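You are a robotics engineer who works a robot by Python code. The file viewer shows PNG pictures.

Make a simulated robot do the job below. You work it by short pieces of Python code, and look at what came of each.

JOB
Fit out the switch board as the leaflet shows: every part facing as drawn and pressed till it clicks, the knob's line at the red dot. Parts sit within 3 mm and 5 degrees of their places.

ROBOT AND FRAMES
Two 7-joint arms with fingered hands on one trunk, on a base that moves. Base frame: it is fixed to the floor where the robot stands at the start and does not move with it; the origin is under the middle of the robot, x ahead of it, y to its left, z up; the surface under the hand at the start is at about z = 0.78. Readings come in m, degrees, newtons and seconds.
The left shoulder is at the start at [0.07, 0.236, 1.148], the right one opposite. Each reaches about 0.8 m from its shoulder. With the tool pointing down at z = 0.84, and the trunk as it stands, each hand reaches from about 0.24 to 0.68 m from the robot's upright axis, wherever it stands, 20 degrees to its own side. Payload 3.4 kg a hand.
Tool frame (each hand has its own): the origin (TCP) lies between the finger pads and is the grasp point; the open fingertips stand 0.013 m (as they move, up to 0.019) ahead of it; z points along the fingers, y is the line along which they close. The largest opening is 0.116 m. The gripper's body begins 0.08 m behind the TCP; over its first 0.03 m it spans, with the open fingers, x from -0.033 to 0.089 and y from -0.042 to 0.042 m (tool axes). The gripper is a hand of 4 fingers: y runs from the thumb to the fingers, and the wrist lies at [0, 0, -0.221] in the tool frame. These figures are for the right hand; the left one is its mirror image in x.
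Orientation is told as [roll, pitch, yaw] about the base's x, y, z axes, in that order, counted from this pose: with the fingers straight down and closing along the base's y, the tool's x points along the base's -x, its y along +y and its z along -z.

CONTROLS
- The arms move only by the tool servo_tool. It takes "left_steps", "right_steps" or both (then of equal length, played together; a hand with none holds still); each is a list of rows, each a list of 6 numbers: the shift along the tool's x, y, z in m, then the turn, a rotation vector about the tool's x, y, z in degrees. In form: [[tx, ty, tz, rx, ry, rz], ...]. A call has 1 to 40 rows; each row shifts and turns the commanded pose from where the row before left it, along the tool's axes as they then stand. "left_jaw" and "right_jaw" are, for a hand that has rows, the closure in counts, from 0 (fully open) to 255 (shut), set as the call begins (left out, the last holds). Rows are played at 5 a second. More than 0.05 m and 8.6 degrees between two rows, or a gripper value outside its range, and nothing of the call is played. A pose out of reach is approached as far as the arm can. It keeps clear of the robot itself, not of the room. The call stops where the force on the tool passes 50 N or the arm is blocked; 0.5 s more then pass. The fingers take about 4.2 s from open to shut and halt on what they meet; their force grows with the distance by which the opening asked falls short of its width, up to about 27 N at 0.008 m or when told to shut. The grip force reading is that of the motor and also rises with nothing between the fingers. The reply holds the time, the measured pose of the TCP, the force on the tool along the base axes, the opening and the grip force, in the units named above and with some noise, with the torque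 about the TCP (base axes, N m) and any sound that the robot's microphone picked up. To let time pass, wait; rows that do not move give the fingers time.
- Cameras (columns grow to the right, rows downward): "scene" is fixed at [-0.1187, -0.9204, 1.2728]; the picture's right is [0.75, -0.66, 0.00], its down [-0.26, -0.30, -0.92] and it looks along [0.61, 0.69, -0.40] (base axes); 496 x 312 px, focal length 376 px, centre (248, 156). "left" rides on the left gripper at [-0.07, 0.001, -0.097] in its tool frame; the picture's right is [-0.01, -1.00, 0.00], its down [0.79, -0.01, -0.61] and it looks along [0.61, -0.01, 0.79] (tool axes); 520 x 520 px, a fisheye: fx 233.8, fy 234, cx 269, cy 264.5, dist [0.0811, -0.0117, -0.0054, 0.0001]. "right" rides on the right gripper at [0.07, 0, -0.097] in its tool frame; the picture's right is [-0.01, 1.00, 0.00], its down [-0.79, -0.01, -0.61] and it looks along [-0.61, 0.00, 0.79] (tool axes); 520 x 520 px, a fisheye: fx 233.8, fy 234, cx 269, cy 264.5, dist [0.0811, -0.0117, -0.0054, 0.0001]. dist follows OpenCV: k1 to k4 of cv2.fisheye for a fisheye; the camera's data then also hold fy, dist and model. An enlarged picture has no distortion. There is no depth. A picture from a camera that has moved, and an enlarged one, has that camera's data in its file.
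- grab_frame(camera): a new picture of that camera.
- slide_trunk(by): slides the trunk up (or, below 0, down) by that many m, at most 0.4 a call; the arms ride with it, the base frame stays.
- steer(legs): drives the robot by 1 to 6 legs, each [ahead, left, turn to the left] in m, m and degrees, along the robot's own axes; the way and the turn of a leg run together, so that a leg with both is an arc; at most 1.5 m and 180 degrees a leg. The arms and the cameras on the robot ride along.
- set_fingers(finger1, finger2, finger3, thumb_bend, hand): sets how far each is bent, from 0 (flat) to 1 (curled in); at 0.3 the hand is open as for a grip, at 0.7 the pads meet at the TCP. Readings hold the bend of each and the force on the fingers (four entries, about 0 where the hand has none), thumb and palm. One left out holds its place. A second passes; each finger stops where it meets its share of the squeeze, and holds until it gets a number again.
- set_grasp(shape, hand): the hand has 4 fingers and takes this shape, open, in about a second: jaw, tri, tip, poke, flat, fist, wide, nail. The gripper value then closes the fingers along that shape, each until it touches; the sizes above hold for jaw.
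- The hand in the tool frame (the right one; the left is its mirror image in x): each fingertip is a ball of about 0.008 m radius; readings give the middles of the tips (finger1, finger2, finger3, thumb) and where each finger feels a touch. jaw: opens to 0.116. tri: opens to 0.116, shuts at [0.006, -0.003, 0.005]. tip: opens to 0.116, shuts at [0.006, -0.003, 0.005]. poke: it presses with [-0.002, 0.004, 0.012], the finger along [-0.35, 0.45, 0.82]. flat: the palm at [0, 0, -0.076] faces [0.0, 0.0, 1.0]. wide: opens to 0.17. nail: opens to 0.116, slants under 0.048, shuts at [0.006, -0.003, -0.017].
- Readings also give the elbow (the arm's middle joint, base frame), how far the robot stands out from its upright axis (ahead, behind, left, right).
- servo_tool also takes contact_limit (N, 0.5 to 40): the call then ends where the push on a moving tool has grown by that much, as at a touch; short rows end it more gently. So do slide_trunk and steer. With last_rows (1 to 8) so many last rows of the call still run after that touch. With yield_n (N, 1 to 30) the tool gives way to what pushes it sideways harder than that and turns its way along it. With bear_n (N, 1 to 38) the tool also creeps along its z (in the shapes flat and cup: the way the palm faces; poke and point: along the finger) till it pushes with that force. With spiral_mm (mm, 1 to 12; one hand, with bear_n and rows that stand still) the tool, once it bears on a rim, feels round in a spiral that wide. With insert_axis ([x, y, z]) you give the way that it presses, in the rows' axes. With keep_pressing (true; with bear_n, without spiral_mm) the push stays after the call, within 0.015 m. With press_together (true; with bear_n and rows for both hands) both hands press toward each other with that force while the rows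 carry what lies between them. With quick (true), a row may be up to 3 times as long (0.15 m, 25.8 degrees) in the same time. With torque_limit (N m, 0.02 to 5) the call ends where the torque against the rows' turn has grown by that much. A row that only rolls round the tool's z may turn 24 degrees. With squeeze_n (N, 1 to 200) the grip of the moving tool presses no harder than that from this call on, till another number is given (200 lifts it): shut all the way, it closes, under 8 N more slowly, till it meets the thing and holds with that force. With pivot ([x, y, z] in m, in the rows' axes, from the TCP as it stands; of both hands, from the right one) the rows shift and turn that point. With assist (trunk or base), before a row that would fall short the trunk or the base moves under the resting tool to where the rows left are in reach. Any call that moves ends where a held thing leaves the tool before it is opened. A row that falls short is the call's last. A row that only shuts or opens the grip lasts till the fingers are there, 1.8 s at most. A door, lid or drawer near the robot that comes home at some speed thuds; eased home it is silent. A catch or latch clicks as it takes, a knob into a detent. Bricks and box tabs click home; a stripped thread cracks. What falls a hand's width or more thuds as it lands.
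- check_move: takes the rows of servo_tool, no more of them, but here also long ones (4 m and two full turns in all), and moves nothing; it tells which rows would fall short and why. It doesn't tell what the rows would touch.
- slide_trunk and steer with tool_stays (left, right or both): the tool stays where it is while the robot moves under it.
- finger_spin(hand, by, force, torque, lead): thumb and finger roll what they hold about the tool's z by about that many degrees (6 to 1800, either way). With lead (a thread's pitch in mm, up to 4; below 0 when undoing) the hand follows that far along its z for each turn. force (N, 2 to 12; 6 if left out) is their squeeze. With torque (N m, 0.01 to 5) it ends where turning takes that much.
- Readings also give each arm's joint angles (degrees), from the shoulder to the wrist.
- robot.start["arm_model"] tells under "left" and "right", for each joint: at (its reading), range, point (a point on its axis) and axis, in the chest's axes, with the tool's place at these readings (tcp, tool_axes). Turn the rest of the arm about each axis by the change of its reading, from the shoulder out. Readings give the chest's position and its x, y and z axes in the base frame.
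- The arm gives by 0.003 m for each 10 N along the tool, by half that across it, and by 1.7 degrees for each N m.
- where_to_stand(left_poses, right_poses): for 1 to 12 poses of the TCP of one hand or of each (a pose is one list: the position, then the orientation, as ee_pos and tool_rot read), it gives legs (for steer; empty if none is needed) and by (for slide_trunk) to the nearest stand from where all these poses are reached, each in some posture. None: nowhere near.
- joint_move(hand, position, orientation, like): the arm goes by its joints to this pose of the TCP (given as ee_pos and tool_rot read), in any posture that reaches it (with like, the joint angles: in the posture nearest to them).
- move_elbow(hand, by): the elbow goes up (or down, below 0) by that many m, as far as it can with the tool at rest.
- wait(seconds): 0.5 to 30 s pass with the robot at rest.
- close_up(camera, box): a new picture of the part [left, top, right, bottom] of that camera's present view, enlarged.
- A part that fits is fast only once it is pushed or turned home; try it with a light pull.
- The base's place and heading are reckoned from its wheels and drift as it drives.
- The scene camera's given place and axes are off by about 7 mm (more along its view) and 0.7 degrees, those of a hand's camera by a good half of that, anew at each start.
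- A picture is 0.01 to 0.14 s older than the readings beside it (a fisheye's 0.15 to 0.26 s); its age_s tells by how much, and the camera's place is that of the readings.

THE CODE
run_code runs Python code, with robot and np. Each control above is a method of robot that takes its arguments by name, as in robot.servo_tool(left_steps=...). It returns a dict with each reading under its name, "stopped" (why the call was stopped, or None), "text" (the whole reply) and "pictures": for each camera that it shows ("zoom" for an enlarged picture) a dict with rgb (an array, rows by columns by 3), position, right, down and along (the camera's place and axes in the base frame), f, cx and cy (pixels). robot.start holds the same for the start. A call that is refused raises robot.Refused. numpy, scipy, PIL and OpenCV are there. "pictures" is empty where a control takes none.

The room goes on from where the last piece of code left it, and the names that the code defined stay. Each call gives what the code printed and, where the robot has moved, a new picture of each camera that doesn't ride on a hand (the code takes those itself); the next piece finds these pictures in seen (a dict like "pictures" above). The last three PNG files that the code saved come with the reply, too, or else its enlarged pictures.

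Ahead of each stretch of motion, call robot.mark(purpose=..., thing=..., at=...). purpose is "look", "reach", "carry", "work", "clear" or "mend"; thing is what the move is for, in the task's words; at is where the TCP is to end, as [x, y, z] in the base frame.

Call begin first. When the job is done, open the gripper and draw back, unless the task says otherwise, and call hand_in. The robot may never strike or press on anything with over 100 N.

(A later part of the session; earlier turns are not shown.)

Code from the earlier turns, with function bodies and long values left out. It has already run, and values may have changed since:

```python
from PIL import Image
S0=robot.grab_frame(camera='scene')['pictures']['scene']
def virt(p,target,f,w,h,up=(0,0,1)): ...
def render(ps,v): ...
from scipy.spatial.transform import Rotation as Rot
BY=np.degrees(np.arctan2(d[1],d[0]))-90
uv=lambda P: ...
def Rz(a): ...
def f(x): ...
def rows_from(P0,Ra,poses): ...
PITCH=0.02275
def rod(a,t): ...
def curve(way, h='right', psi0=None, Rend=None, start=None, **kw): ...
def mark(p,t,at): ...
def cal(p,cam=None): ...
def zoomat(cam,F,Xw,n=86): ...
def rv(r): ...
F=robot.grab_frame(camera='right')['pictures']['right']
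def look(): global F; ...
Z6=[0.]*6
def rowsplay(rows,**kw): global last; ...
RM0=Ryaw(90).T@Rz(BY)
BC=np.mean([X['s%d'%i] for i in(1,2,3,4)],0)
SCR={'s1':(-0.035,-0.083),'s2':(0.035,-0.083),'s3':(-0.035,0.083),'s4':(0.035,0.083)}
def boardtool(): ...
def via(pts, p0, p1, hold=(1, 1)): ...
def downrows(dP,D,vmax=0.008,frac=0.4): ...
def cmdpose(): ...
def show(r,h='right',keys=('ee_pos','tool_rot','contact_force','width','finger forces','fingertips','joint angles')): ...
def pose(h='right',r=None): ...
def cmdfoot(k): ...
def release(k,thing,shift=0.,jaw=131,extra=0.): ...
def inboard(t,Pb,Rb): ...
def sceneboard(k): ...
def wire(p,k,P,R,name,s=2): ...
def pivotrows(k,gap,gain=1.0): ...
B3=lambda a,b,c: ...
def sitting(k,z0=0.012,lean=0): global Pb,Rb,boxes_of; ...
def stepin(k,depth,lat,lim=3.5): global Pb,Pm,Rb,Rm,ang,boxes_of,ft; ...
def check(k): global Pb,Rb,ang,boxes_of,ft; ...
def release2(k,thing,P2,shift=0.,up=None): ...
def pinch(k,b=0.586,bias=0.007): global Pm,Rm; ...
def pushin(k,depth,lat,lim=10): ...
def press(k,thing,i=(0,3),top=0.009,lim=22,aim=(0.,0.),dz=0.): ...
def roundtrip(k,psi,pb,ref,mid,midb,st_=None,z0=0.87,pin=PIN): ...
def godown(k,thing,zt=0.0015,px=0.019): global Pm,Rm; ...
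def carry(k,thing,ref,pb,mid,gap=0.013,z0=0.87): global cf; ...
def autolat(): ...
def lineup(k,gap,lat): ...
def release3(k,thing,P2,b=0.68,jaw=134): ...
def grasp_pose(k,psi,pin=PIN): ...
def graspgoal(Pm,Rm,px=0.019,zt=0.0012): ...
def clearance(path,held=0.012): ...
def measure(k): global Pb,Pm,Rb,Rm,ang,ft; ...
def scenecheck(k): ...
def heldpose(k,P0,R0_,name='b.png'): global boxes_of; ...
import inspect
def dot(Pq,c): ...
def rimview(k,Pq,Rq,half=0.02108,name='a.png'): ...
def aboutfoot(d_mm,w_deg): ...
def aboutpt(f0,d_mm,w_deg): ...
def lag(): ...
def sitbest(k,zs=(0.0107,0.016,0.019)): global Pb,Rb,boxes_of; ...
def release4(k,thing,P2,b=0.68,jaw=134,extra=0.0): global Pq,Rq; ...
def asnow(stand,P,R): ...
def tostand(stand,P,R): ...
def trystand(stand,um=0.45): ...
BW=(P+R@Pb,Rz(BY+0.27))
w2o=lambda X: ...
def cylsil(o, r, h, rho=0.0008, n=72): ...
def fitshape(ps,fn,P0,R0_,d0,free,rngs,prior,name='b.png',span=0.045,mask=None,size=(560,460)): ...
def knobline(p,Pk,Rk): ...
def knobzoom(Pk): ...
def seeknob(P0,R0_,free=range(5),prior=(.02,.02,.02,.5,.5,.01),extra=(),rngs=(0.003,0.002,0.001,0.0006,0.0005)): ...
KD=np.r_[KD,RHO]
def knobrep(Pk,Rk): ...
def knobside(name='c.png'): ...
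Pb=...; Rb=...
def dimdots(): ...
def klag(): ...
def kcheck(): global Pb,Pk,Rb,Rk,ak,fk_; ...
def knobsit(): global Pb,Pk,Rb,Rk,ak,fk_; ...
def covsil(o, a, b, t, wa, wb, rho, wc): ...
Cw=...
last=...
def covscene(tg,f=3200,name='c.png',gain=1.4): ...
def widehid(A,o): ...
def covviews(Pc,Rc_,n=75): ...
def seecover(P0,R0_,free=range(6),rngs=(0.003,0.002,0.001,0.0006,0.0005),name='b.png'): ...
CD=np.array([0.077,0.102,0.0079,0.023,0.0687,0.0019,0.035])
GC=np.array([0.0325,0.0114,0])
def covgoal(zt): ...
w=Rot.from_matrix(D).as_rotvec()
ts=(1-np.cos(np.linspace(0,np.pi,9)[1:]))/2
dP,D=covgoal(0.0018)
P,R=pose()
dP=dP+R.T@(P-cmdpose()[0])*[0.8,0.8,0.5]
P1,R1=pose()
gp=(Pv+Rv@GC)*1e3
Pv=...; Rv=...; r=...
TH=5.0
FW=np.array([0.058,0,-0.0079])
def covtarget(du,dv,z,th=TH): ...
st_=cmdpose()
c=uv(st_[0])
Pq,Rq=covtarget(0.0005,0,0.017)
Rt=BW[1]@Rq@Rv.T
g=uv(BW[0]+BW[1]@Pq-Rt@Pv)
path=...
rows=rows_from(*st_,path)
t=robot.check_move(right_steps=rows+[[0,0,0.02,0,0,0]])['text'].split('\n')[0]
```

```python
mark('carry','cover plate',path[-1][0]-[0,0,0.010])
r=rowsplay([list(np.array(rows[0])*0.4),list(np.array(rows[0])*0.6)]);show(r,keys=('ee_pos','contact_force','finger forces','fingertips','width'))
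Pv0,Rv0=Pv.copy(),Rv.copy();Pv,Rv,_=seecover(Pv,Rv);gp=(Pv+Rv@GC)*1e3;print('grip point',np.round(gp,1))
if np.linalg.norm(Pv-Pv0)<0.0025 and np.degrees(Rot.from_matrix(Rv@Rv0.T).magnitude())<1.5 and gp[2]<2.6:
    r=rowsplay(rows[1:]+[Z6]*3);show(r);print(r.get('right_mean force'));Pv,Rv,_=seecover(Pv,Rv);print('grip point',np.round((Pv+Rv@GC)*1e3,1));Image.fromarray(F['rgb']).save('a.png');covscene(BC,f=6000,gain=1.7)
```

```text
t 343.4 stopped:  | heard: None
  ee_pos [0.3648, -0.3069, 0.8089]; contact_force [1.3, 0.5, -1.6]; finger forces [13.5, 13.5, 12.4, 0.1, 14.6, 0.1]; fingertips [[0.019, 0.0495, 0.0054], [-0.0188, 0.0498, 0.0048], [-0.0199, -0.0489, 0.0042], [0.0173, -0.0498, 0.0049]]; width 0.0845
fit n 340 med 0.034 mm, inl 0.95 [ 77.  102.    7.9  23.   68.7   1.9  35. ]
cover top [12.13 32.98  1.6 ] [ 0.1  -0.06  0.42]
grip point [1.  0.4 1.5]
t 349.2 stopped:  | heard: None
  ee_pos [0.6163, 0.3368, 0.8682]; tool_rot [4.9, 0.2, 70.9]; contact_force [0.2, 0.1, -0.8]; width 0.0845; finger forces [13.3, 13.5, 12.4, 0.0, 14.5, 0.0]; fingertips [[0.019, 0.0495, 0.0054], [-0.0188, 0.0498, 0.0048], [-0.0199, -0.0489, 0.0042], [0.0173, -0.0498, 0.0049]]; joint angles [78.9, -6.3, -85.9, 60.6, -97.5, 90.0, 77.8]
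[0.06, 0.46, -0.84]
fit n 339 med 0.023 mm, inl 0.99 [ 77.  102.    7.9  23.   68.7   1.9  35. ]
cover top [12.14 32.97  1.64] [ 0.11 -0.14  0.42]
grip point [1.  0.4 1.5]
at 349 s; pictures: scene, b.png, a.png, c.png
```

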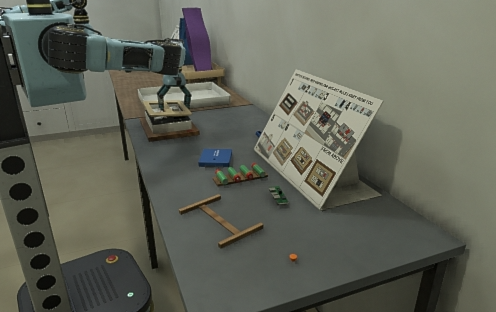

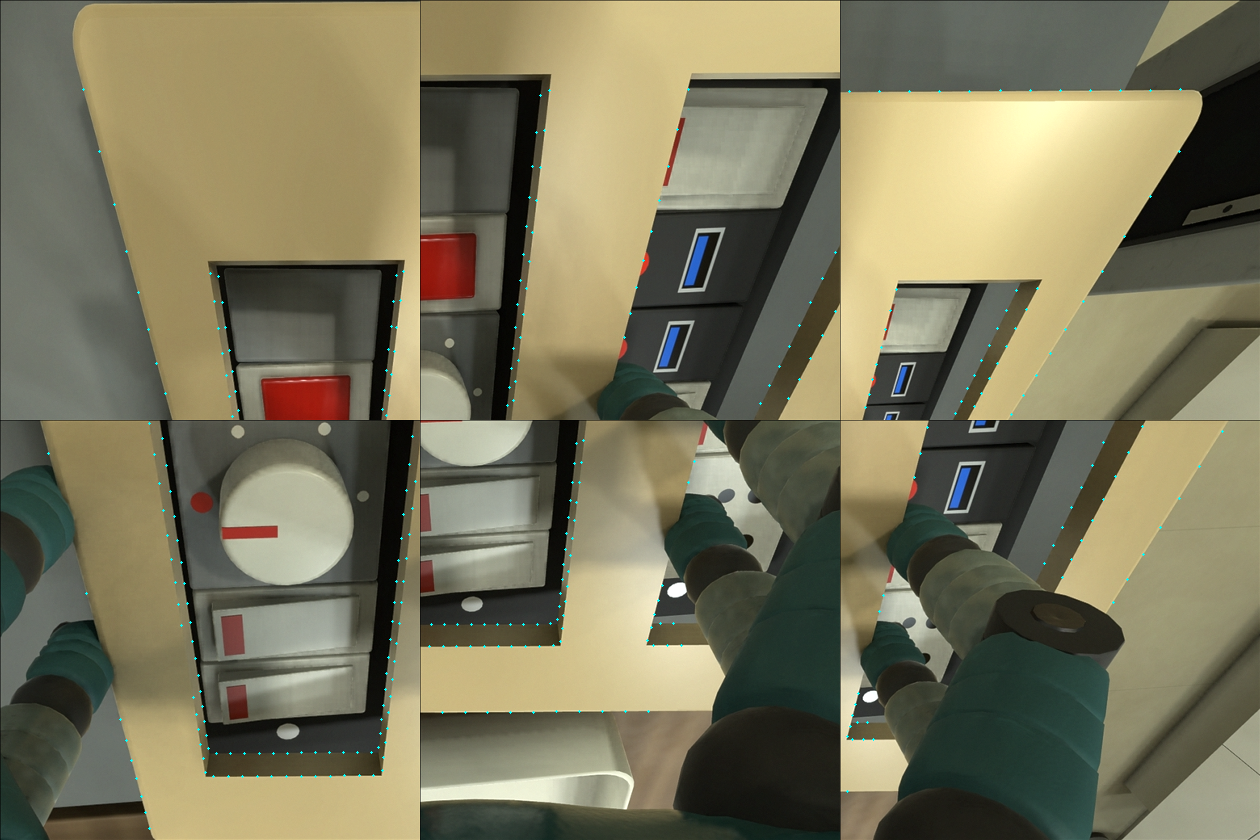

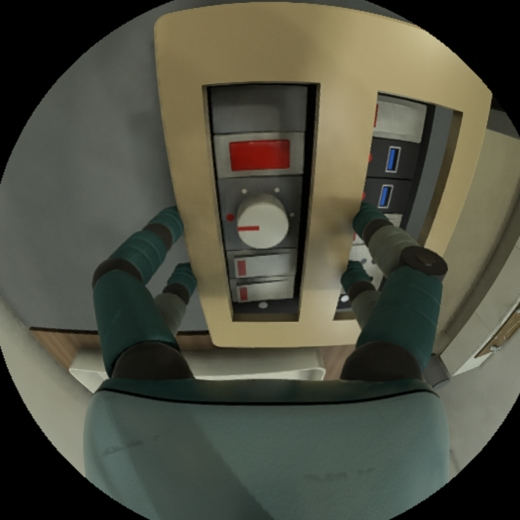

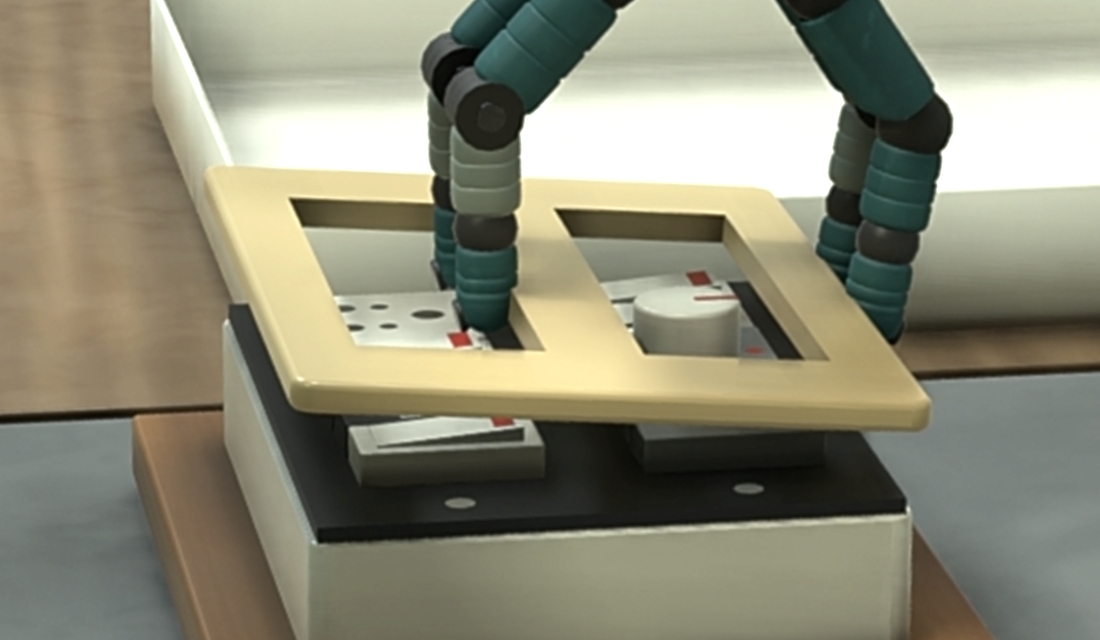

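```python
def rowsil(o):
    kc=np.array([0.035,0,0.0231]);A,N,ok=cylsil(o-kc,*KD,n=48);A=[A+kc];N=[N];ok=[ok];rho=0.0008;hv=2.5*PITCH+0.0111
    for cx in(-0.035,0.035):
        for ax,h,L,n in((0,0.0225,hv-0.003,36),(1,hv,0.02,14)):
            for s in(-1,1):
                if ax==1 and s==1 and cx>0: continue
                e=np.zeros(3);e[ax]=s;tg=np.zeros(3);tg[1-ax]=1;c0=np.array([cx,0,0]);out=(o-c0)@e>h;c=c0+e*(h-rho)+[0,0,rho if out else 0.009-rho];d=o-c;aa,bb=d@e,d[2]
                th=np.arctan2(bb,aa)-np.arccos(rho/np.hypot(aa,bb));nn=e*np.cos(th)+np.array([0,0,np.sin(th)]);X=c+rho*nn+np.outer(np.linspace(-L,L,n),tg)
                A.append(X);N.append(np.tile(nn,(n,1)));ok.append(~((cx<0)&(X[:,1]<0.001)&(X[:,1]>-0.047)))
    ph=np.arange(12)*np.pi/6;e=np.stack([np.cos(ph),np.sin(ph),0*ph],1)
    for a,b in SCR.values(): A.append(np.array([a,b,0.0003])+0.0035*e);N.append(e);ok.append(np.ones(12,bool))
    return np.vstack(A),np.vstack(N),np.concatenate(ok)
def covhid(A,o,mg=0.0006):
    X=(A-Pv)@Rv;oc=(o-Pv)@Rv;vis=np.zeros(len(A),bool)
    for cx in(-0.035,0.035):
        g=np.ones(len(A),bool)
        for z in(0,-CD[2]):
            Y=oc+(X-oc)*np.minimum(1,(z-oc[2])/(X[:,2]-oc[2]))[:,None];g&=(np.abs(Y[:,0]-cx)<CD[3]-mg)&(np.abs(Y[:,1])<CD[4]-mg)
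        vis|=g
    return ~vis|widehid(A,o)
def covrep():
    global Pq,Rq
    Pq,Rq=Rb.T@(Pv-Pb),Rb.T@Rv;f=(Pq+Rq@FW-[0.058,0,0])*1e3;a=np.degrees(Rot.from_matrix(Rq).as_rotvec());print('far wall foot (du,v,z)',np.round(f,2),'rot',np.round(a,2),'inner tips',[np.round(Rb.T@(np.array(last['right_fingertips'][i])-Pb)*1e3,1) for i in(0,1)])
    P,R=pose();Pc,Rc_=cmdpose();f0=Pv+Rv@FW;d=uv(Pc+Rc_@f0-P-R@f0)*1e3;w=uv(np.degrees(Rot.from_matrix(Rc_@R.T).as_rotvec()));print('cmd-meas',np.round(d,2),np.round(w,2),'force',np.round(uv(np.array(last.get('right_mean force',last['right_contact_force']))),1),np.round(uv(np.array(last['right_ft_torque'])),2));return f,a,d,w
def covscenefit(Pq,Rq,free=range(6)):
    cs=[inboard(cal(zoomat('scene',S0,BC+[0,0,0.015])),BC-[0,0,0.0003],Rz(BY))];sv=render(cs,virt(cs[0],[0,0,0.01],5500,800,420))
    Ps,Rs_,_=fitshape([sv],covsil,Pq,Rq,CD,free,(0.001,0.0007),np.array([.02,.002,.02,.1,.1,.1]),name='c.png',span=0.3,size=(1100,578));print('scene: far wall foot',np.round((Ps+Rs_@FW-[0.058,0,0])*1e3,2),np.round(np.degrees(Rot.from_matrix(Rs_).as_rotvec()),2));return Ps,Rs_
def covcheck(rngs=(0.002,0.0012,0.0007,0.0004)):
    global Pv,Rv,Pb,Rb
    look();Pv,Rv,_=seecover(Pv,Rv,rngs=(0.0008,0.0005),name=None);P0,R0_=boardtool()
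    Pb,Rb,_=fitshape(covviews(Pv,Rv),rowsil,P0,R0_,[],range(6),rngs,np.array([.02,.02,.005,.003,.003,.02]),name='b.png',span=0.3,size=(420,420),mask=covhid)
    print('board shift',np.round(Rb.T@(Pb-P0)*1e3,2),np.round(np.degrees(Rot.from_matrix(R0_.T@Rb).as_rotvec()),2));out=covrep();covscenefit(Pq,Rq);return out
f,a,d,w=covcheck()
```

```text
fit n 340 med 0.023 mm, inl 0.99 [ 77.  102.    7.9  23.   68.7   1.9  35. ]
cover top [12.13 32.97  1.64] [ 0.11 -0.14  0.42]
fit n 275 med 0.045 mm, inl 0.78 []
board shift [ 0.14 -0.52  0.91] [-0.25  0.28 -0.06]
far wall foot (du,v,z) [-0.68  1.12 18.45] rot [0.18 4.46 0.06] inner tips [array([-16.6,  -6. ,  28.4]), array([-17.2,  31.8,  29.1])]
cmd-meas [ 0.5  -0.35 -1.79] [ 0.32  0.15 -0.05] force [-0.1  0.5 -0.8] [ 0.   -0.03  0.  ]
fit n 299 med 0.110 mm, inl 0.60 [ 77.  102.    7.9  23.   68.7   1.9  35. ]
scene: far wall foot [-1.52 -3.86 20.07] [-0.18  4.72 -0.17]
at 349 s; pictures: scene, b.png, c.png
```

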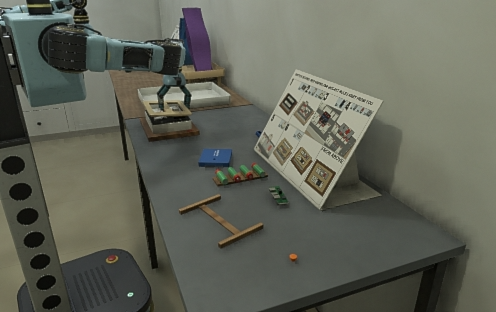

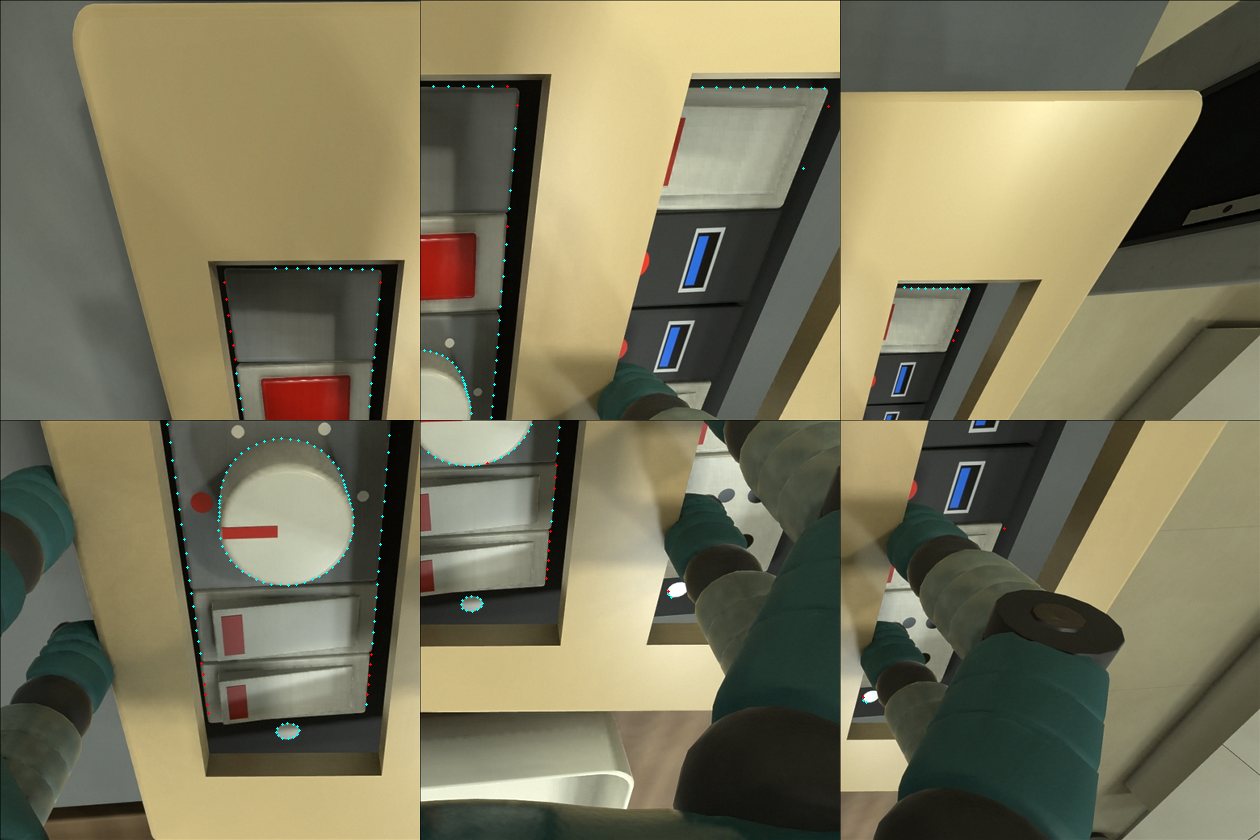

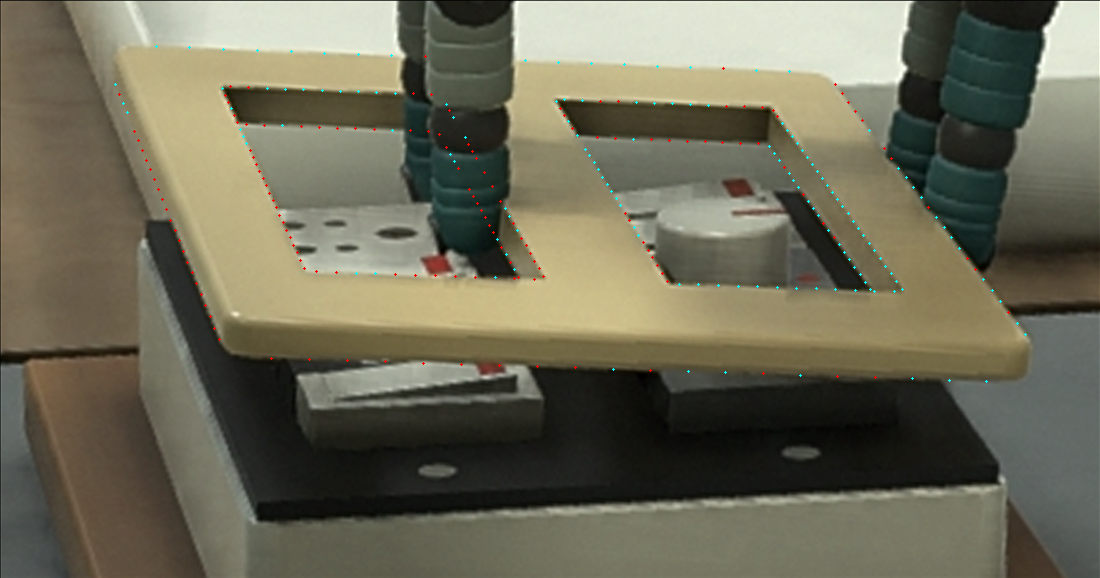

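```python
exec(inspect.getsource(covscenefit).replace("free=range(6)","free=(0,2,3,4,5)"))
mv=np.array([0.3,0,10.6])-f-d*[0.5,0.5,0.7];wr=np.array([0,6.8,0])-a-0.5*w;print(mv,wr);f0=Pv+Rv@FW
r=rowsplay(aboutpt(f0,mv*[0.4,0.4,0.25],wr*0.35)+aboutpt(f0,mv*[0.45,0.45,0.45],wr*0.45)+aboutpt(f0,mv*[0.15,0.15,0.3],wr*0.2)+[Z6]*3);show(r,keys=('ee_pos','finger forces'));f,a,d,w=covcheck()
```

```text
[ 0.7305 -0.9424 -6.5929] [-0.3347  2.2654 -0.0358]
t 350.5 stopped:  | heard: None
  ee_pos [0.617, 0.3348, 0.8614]; finger forces [13.2, 13.6, 12.4, 0.1, 14.3, 0.0]
fit n 342 med 0.026 mm, inl 0.98 [ 77.  102.    7.9  23.   68.7   1.9  35. ]
cover top [12.13 32.97  1.65] [ 0.11 -0.13  0.42]
fit n 275 med 0.037 mm, inl 0.80 []
board shift [ 0.16 -1.11  0.19] [-0.4   0.43 -0.18]
far wall foot (du,v,z) [ 0.17  0.36 10.61] rot [-0.07  6.59  0.17] inner tips [array([-15.3,  -6.9,  23.3]), array([-15.9,  30.9,  23.9])]
cmd-meas [0.14 0.16 0.26] [ 0.35  0.12 -0.08] force [ 0.3  0.1 -0.8] [0.01 0.   0.01]
fit n 304 med 0.107 mm, inl 0.59 [ 77.  102.    7.9  23.   68.7   1.9  35. ]
scene: far wall foot [ 0.33  0.01 10.77] [-0.41  6.78 -0.12]
at 351 s; pictures: scene, b.png, c.png
```

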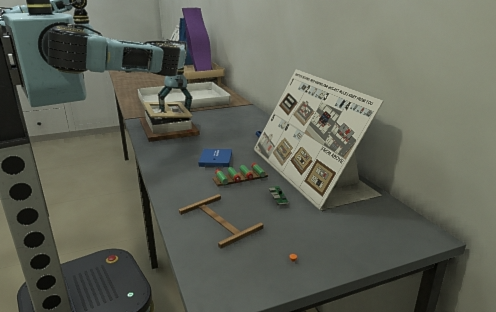

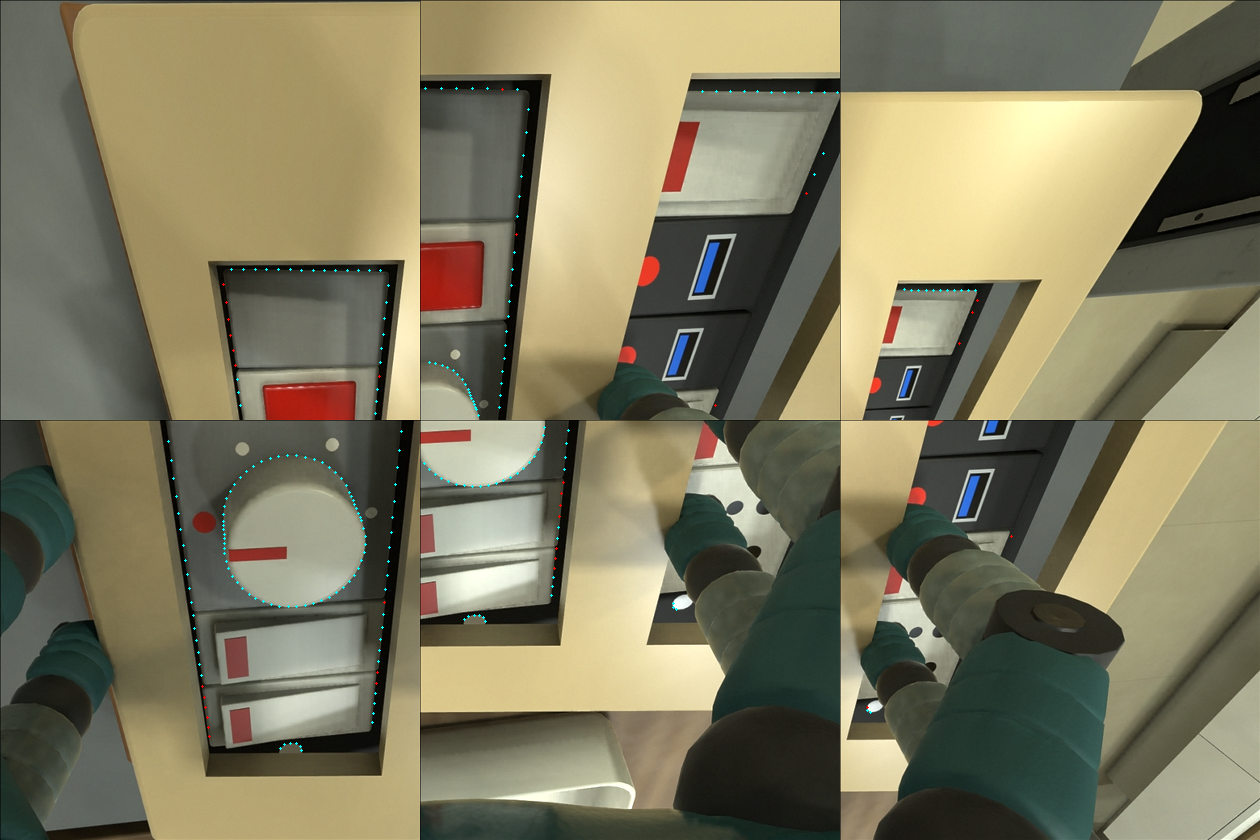

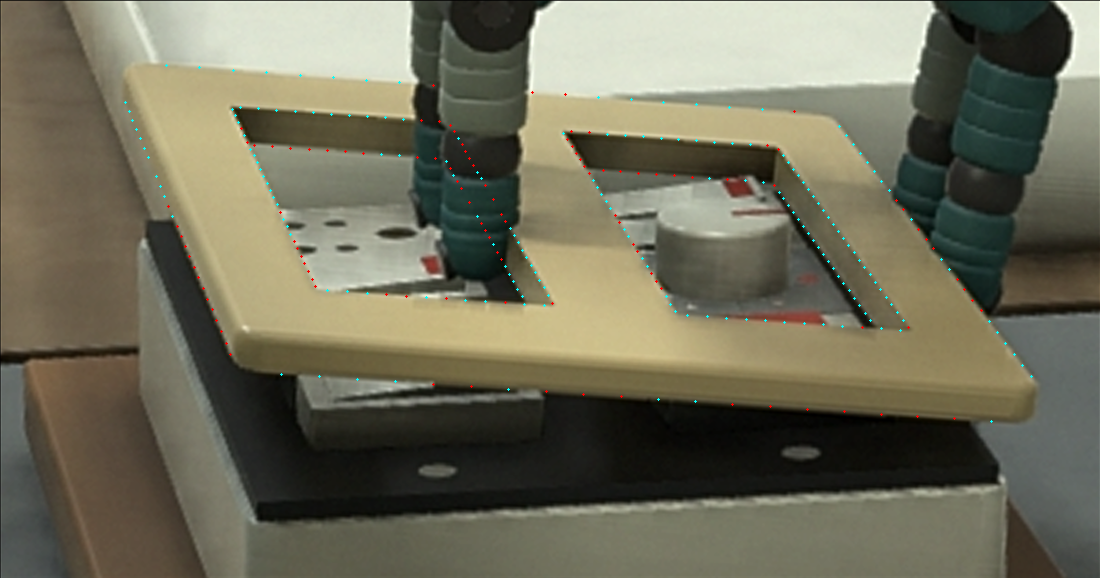

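```python
r=rowsplay([B3(0.1,-0.5,-0.7),B3(0,0,-1.3),B3(0,0,-1.4),B3(-0.2,0,-1.3)]+[Z6]*3,contact_limit=3);show(r,keys=('ee_pos','finger forces'));f,a,d,w=covcheck()
```

```text
t 352.1 stopped:  | heard: None
  ee_pos [0.6168, 0.3356, 0.8563]; finger forces [13.4, 13.4, 12.6, 0.0, 14.5, 0.0]
fit n 344 med 0.035 mm, inl 0.98 [ 77.  102.    7.9  23.   68.7   1.9  35. ]
cover top [12.11 32.98  1.66] [ 0.14 -0.18  0.41]
fit n 197 med 0.028 mm, inl 0.84 []
board shift [-0.98 -0.15 -0.19] [ 0. -0. -0.]
far wall foot (du,v,z) [ 1.29 -0.45  6.85] rot [-0.28  6.92 -0.01] inner tips [array([-14.1,  -7.4,  20. ]), array([-14.6,  30.4,  20.4])]
cmd-meas [ 0.23 -0.81 -0.76] [ 0.24  0.19 -0.1 ] force [ 0.1  0.2 -0.6] [ 0.03 -0.02  0.01]
fit n 300 med 0.132 mm, inl 0.56 [ 77.  102.    7.9  23.   68.7   1.9  35. ]
scene: far wall foot [ 1.32 -0.62  7.64] [-0.4   6.68 -0.16]
at 352 s; pictures: scene, b.png, c.png
```

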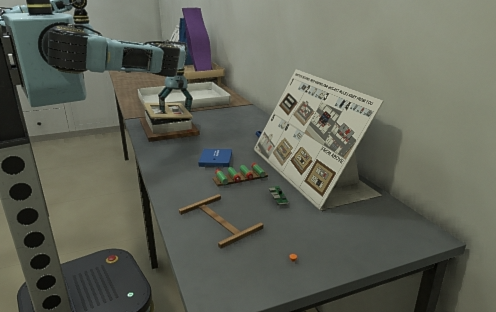

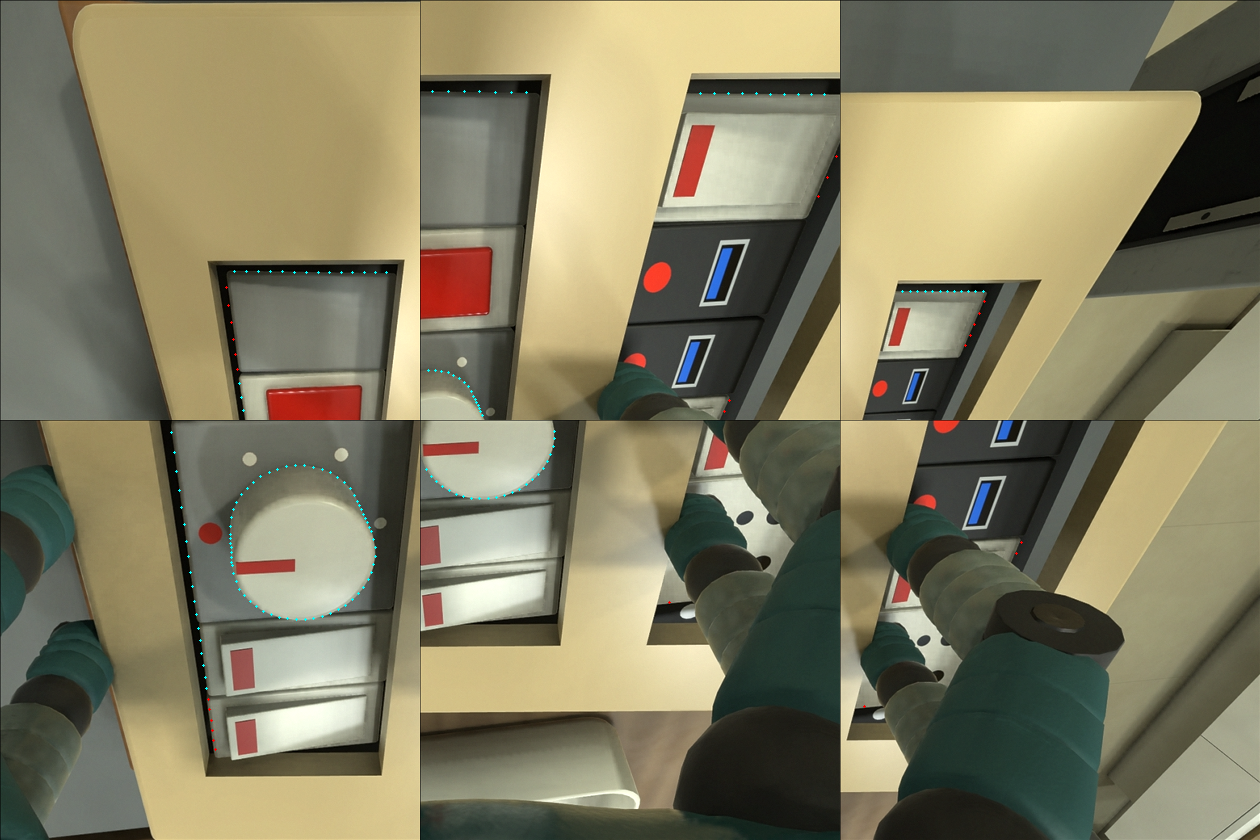

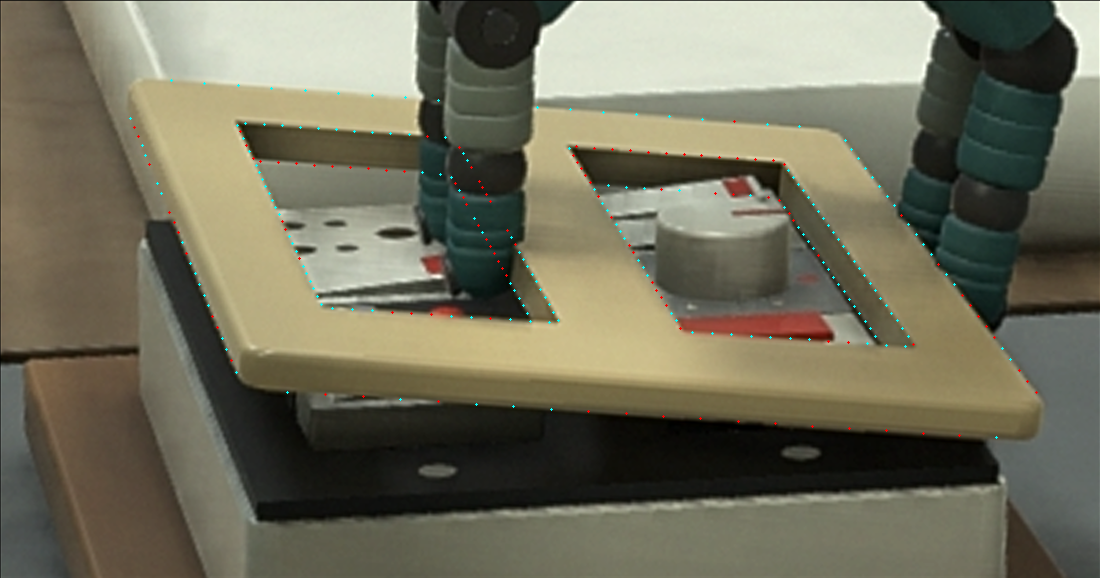

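```python
r=rowsplay([B3(-1.0,0.5,-0.5),B3(-0.9,0.4,-0.5)]+[Z6]*3,contact_limit=4);show(r,keys=('ee_pos','finger forces'));f,a,d,w=covcheck()
```

```text
t 353.3 stopped:  | heard: None
  ee_pos [0.6175, 0.3371, 0.8555]; finger forces [13.4, 13.3, 12.6, 0.0, 14.6, 0.1]
fit n 339 med 0.028 mm, inl 0.93 [ 77.  102.    7.9  23.   68.7   1.9  35. ]
cover top [12.11 32.96  1.68] [ 0.14 -0.2   0.43]
fit n 235 med 0.050 mm, inl 0.80 []
board shift [ 0.46  0.92 -0.12] [-0.01  0.   -0.04]
far wall foot (du,v,z) [-0.35 -0.14  5.66] rot [-0.33  7.   -0.04] inner tips [array([-15.8,  -7.1,  19. ]), array([-16.3,  30.7,  19.3])]
cmd-meas [-1.26 -0.74 -0.62] [ 0.31  0.11 -0.06] force [ 0.7  0.1 -0.8] [ 0.02 -0.05 -0.03]
fit n 295 med 0.121 mm, inl 0.56 [ 77.  102.    7.9  23.   68.7   1.9  35. ]
scene: far wall foot [-0.44 -0.34  6.65] [-0.41  6.72 -0.22]
at 353 s; pictures: scene, b.png, c.png
```

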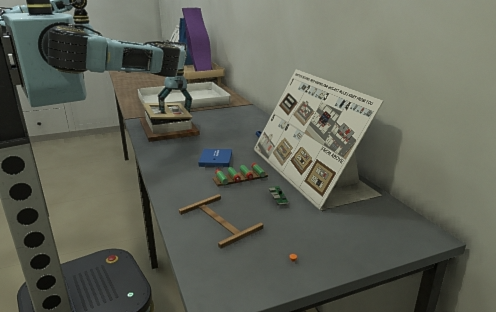

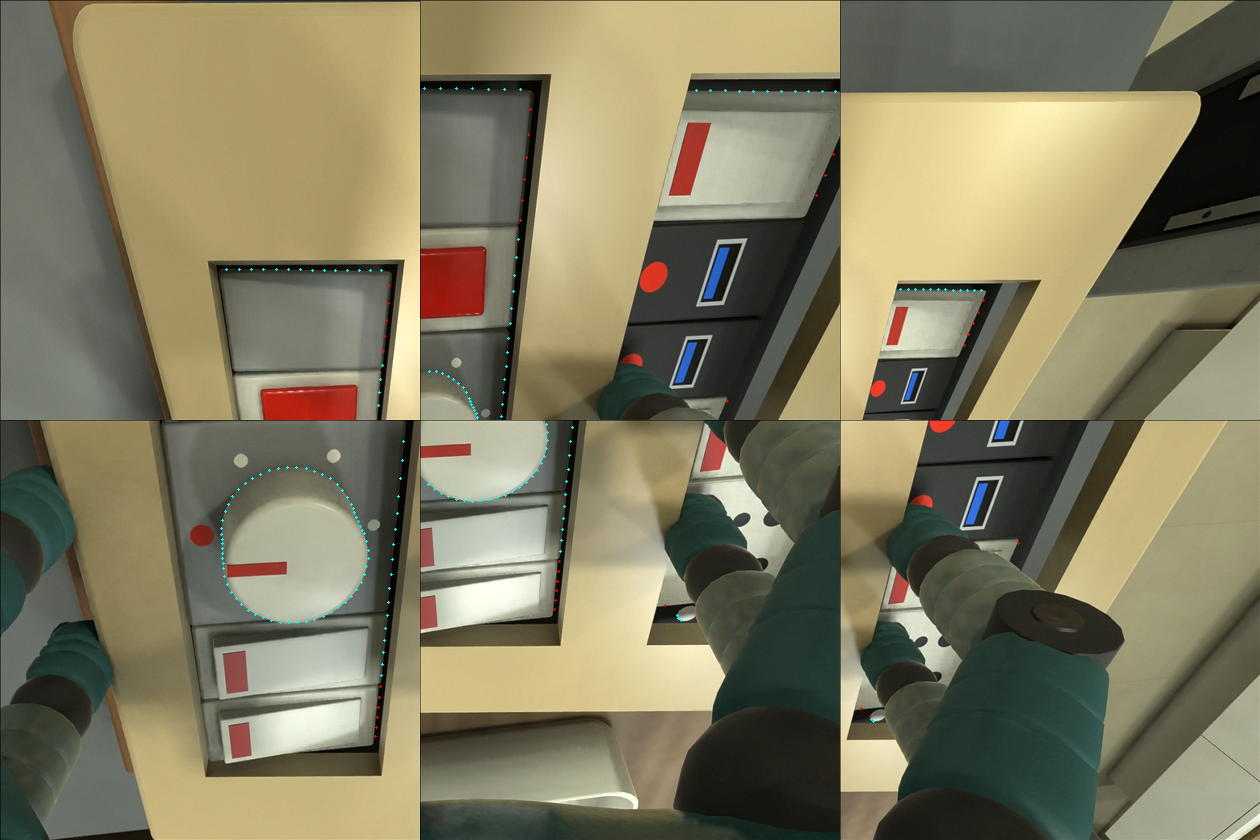

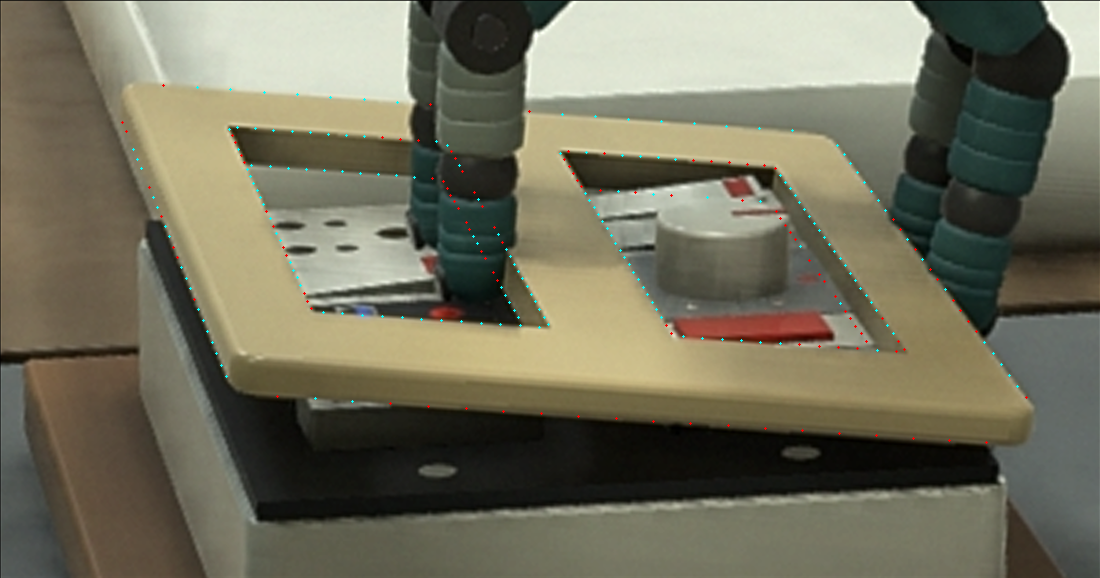

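```python
mark('clear','cover plate',pose()[0]);r=rowsplay([Z6]*2,right_jaw=106);show(r)
def covsit(z=0.0095,th=0):
    global Pv,Rv
    look();P0,R0_=boardtool();Pv,Rv,_=seecover(P0+R0_@np.array([0,0,z]),R0_@rod([0,1,0],np.radians(th)),rngs=(0.003,0.002,0.001),name='a.png');o=covcheck();print('cover top centre',np.round(Pq*1e3,2));return o
f,a,d,w=covsit()
```

```text
t 354.5 stopped:  | heard: None
  ee_pos [0.6173, 0.3371, 0.8558]; tool_rot [7.1, 0.5, 70.9]; contact_force [0.2, 1.1, -0.3]; width 0.1014; finger forces [0.0, 0.0, 0.0, 0.0, 0.0, 0.0]; fingertips [[0.0189, 0.0584, 0.0046], [-0.0198, 0.0578, 0.0047], [-0.0194, -0.0572, 0.0055], [0.0184, -0.0579, 0.0052]]; joint angles [77.6, -7.6, -86.0, 56.5, -96.6, 89.9, 75.1]
fit n 294 med 0.058 mm, inl 0.69 [ 77.  102.    7.9  23.   68.7   1.9  35. ]
cover top [11.93 32.62 13.82] [ 7.   -0.46  0.48]
fit n 268 med 0.030 mm, inl 0.87 [ 77.  102.    7.9  23.   68.7   1.9  35. ]
cover top [11.91 32.62 13.76] [ 7.1  -0.48  0.44]
fit n 251 med 0.036 mm, inl 0.88 []
board shift [0.38 0.93 0.03] [-0.02  0.26 -0.08]
far wall foot (du,v,z) [-0.2  -0.    0.98] rot [-0.03 -0.16  0.05] inner tips [array([-24.6,  -7.2,  21. ]), array([-24.4,  31.5,  20.5])]
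cmd-meas [-0.82 -0.93 -0.84] [ 0.33  0.05 -0.1 ] force [ 0.1  0.1 -0.1] [0.01 0.03 0.  ]
fit n 289 med 0.139 mm, inl 0.52 [ 77.  102.    7.9  23.   68.7   1.9  35. ]
scene: far wall foot [-0.24 -0.1   1.79] [ 0.06 -0.29 -0.06]
cover top centre [-0.22 -0.05  8.72]
at 355 s; pictures: scene, a.png, b.png, c.png
```

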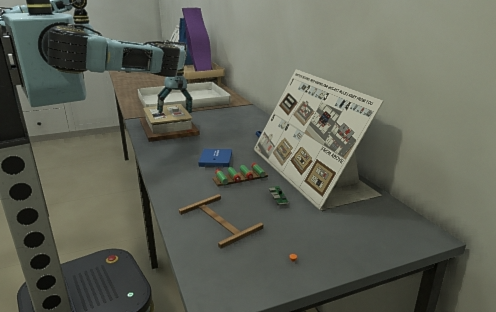

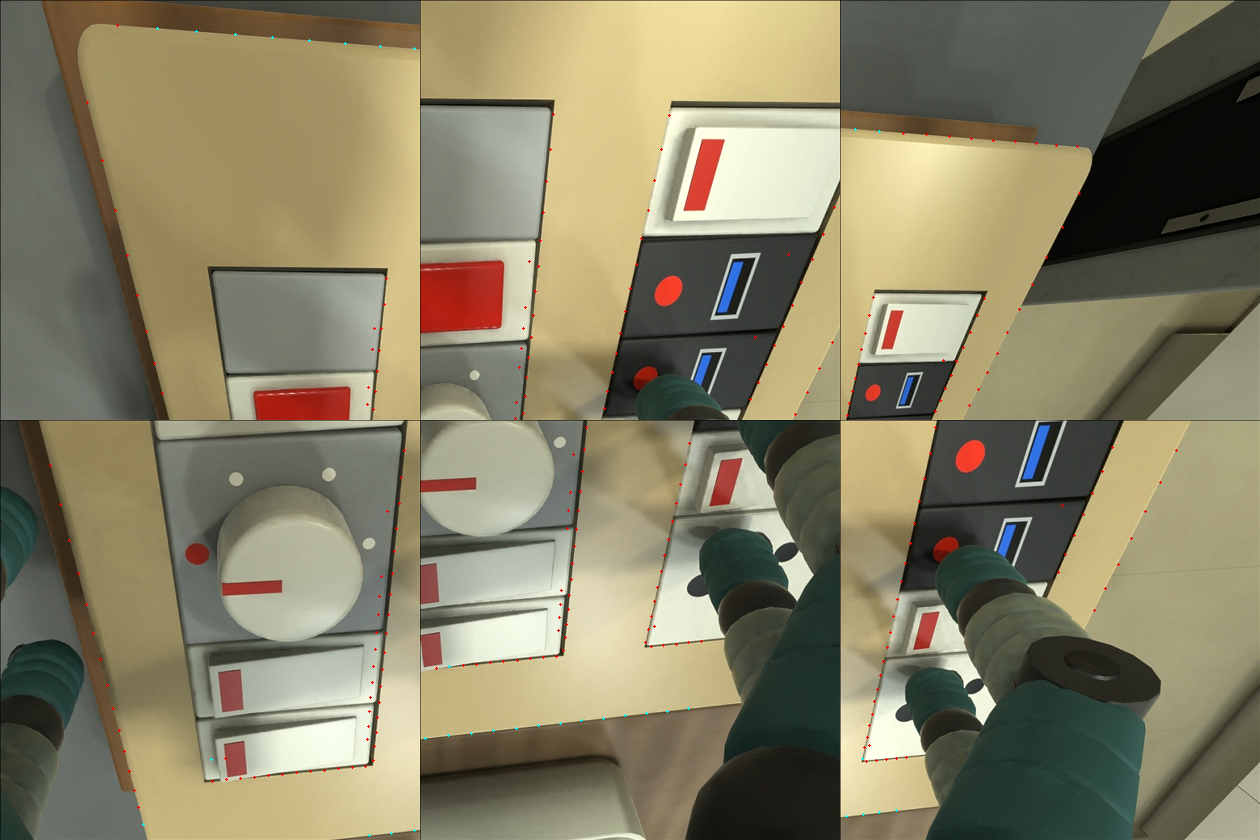

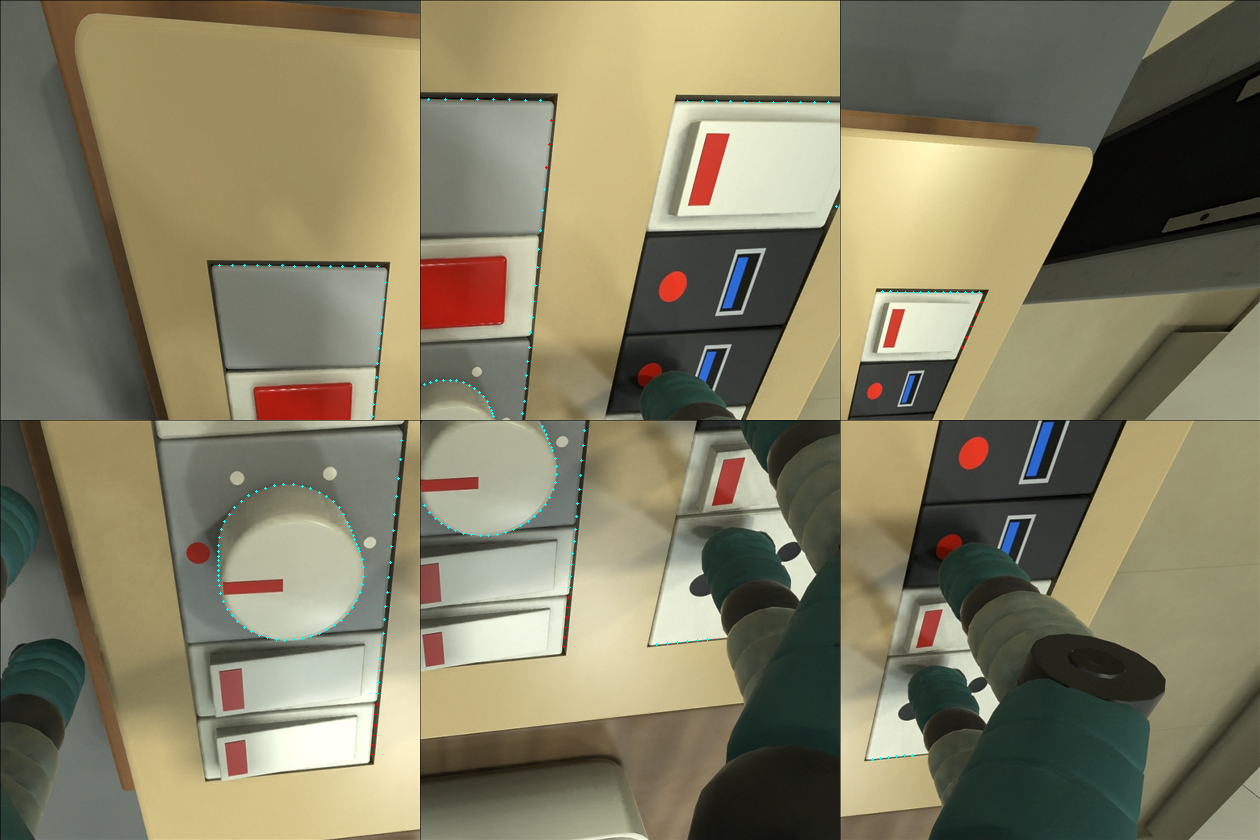

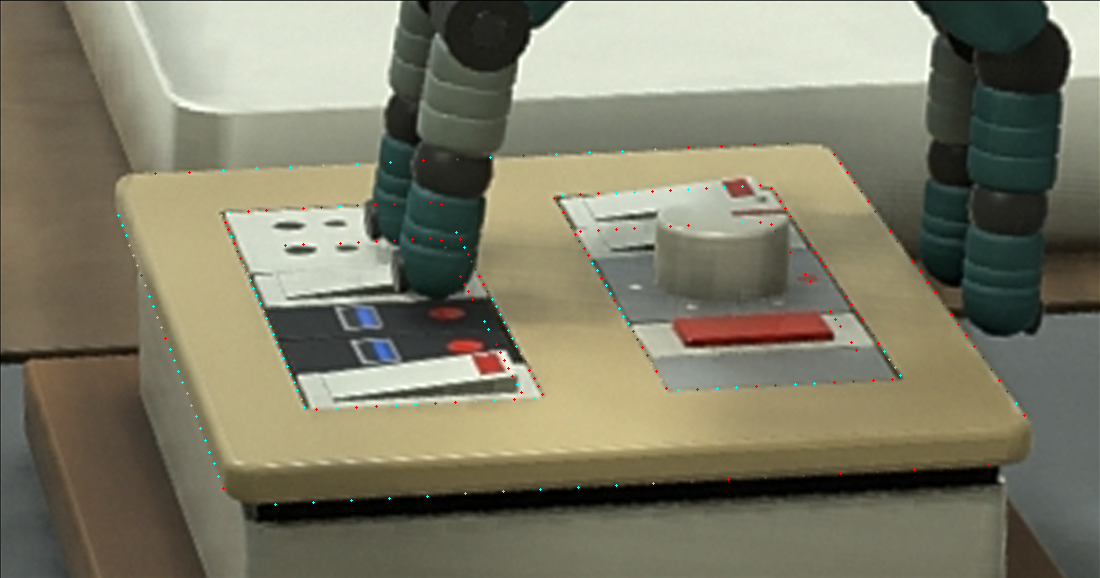

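```python
P,R=pose();Pc,Rc_=cmdpose();e=R.T@(P-Pc)*0.6
D=Rb@RM0.T;dP=Pb+Rb@np.array([0,0,0.0095+0.008+0.005+0.004])+e;w=Rot.from_matrix(D).as_rotvec();n=Rb[:,2];h=dP@n;lat=dP-h*n
poses=[(n*(h+0.002)*a_+lat*b_,rv(w*c_)) for a_,b_,c_ in((0.35,0,0.35),(0.85,0.08,0.85),(1,0.42,1),(1,0.82,1))]+[(dP,D)]
for p,R_ in poses: print([np.round(Rb.T@(p+R_@np.array([0.019,y,0.005])-Pb)*1e3).tolist() for y in(0.066,-0.066)])
mark('work','cover plate',BW[0]+[0,0,0.021])
r=rowsplay(rows_from(np.zeros(3),np.eye(3),poses)+[Z6],right_jaw=80);show(r)
P0,R0_=boardtool();Pv,Rv,_=seecover(P0+R0_@np.array([0,0,0.009]),R0_,rngs=(0.003,0.002,0.001,0.0005),name='a.png')
tips=np.array([Rv.T@(np.array(t)-Pv)*1e3 for t in r['right_fingertips']]);print(np.round(tips,1))
if (np.abs(np.abs(tips[:,0])-66.5)<4).all() and tips[:,2].min()>8:
    m_=tips.mean(0);r=rowsplay([list(Rv@np.array([-m_[0],-m_[1],-(m_[2]-8.5)])/1e3)+[0,0,0]]+[list(-Rv[:,2]*0.0016)+[0,0,0]]*10,contact_limit=30);show(r)
covscene(BC,f=6000,gain=1.7)
```

```text
[[-32.0, -7.0, 22.0], [99.0, -6.0, 12.0]]
[[-35.0, -8.0, 24.0], [97.0, -8.0, 21.0]]
[[-46.0, -12.0, 24.0], [86.0, -12.0, 24.0]]
[[-60.0, -16.0, 24.0], [72.0, -16.0, 24.0]]
[[-66.0, -18.0, 22.0], [66.0, -18.0, 22.0]]
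t 356.0 stopped:  | heard: None
  ee_pos [0.5813, 0.3356, 0.864]; tool_rot [0.2, -0.3, 70.3]; contact_force [0.9, -0.4, 0.1]; width 0.1153; finger forces [0.0, 0.0, 0.1, 0.0, 0.0, 0.0]; fingertips [[0.0185, 0.0663, 0.0054], [-0.0195, 0.0659, 0.0041], [-0.0195, -0.0676, 0.0041], [0.0183, -0.0665, 0.005]]; joint angles [78.6, -0.5, -88.4, 77.5, -101.2, 88.7, 89.8]
fit n 369 med 0.044 mm, inl 0.86 [ 77.  102.    7.9  23.   68.7   1.9  35. ]
cover top [ 0.7   1.56 18.3 ] [ 0.2   0.3  -0.13]
[[-64.7 -17.7  13. ]
 [-64.2  20.3  14.5]
 [ 69.3  20.   14.1]
 [ 68.1 -17.8  13. ]]
t 358.9 stopped: stopped in row 11 (right hand): the force on the tool changed by as much as | heard: snap
  ee_pos [0.5783, 0.3384, 0.8585]; tool_rot [0.3, -0.3, 70.3]; contact_force [-0.1, -1.3, 4.4]; width 0.114; finger forces [1.1, 0.7, 1.3, 0.0, 1.1, 0.0]; fingertips [[0.0185, 0.0663, 0.0054], [-0.0193, 0.0663, 0.0048], [-0.0193, -0.0647, 0.0042], [0.0194, -0.0656, 0.0038]]; joint angles [78.1, -0.9, -89.0, 77.2, -101.7, 88.1, 90.1]
at 359 s; pictures: scene, a.png, c.png
```

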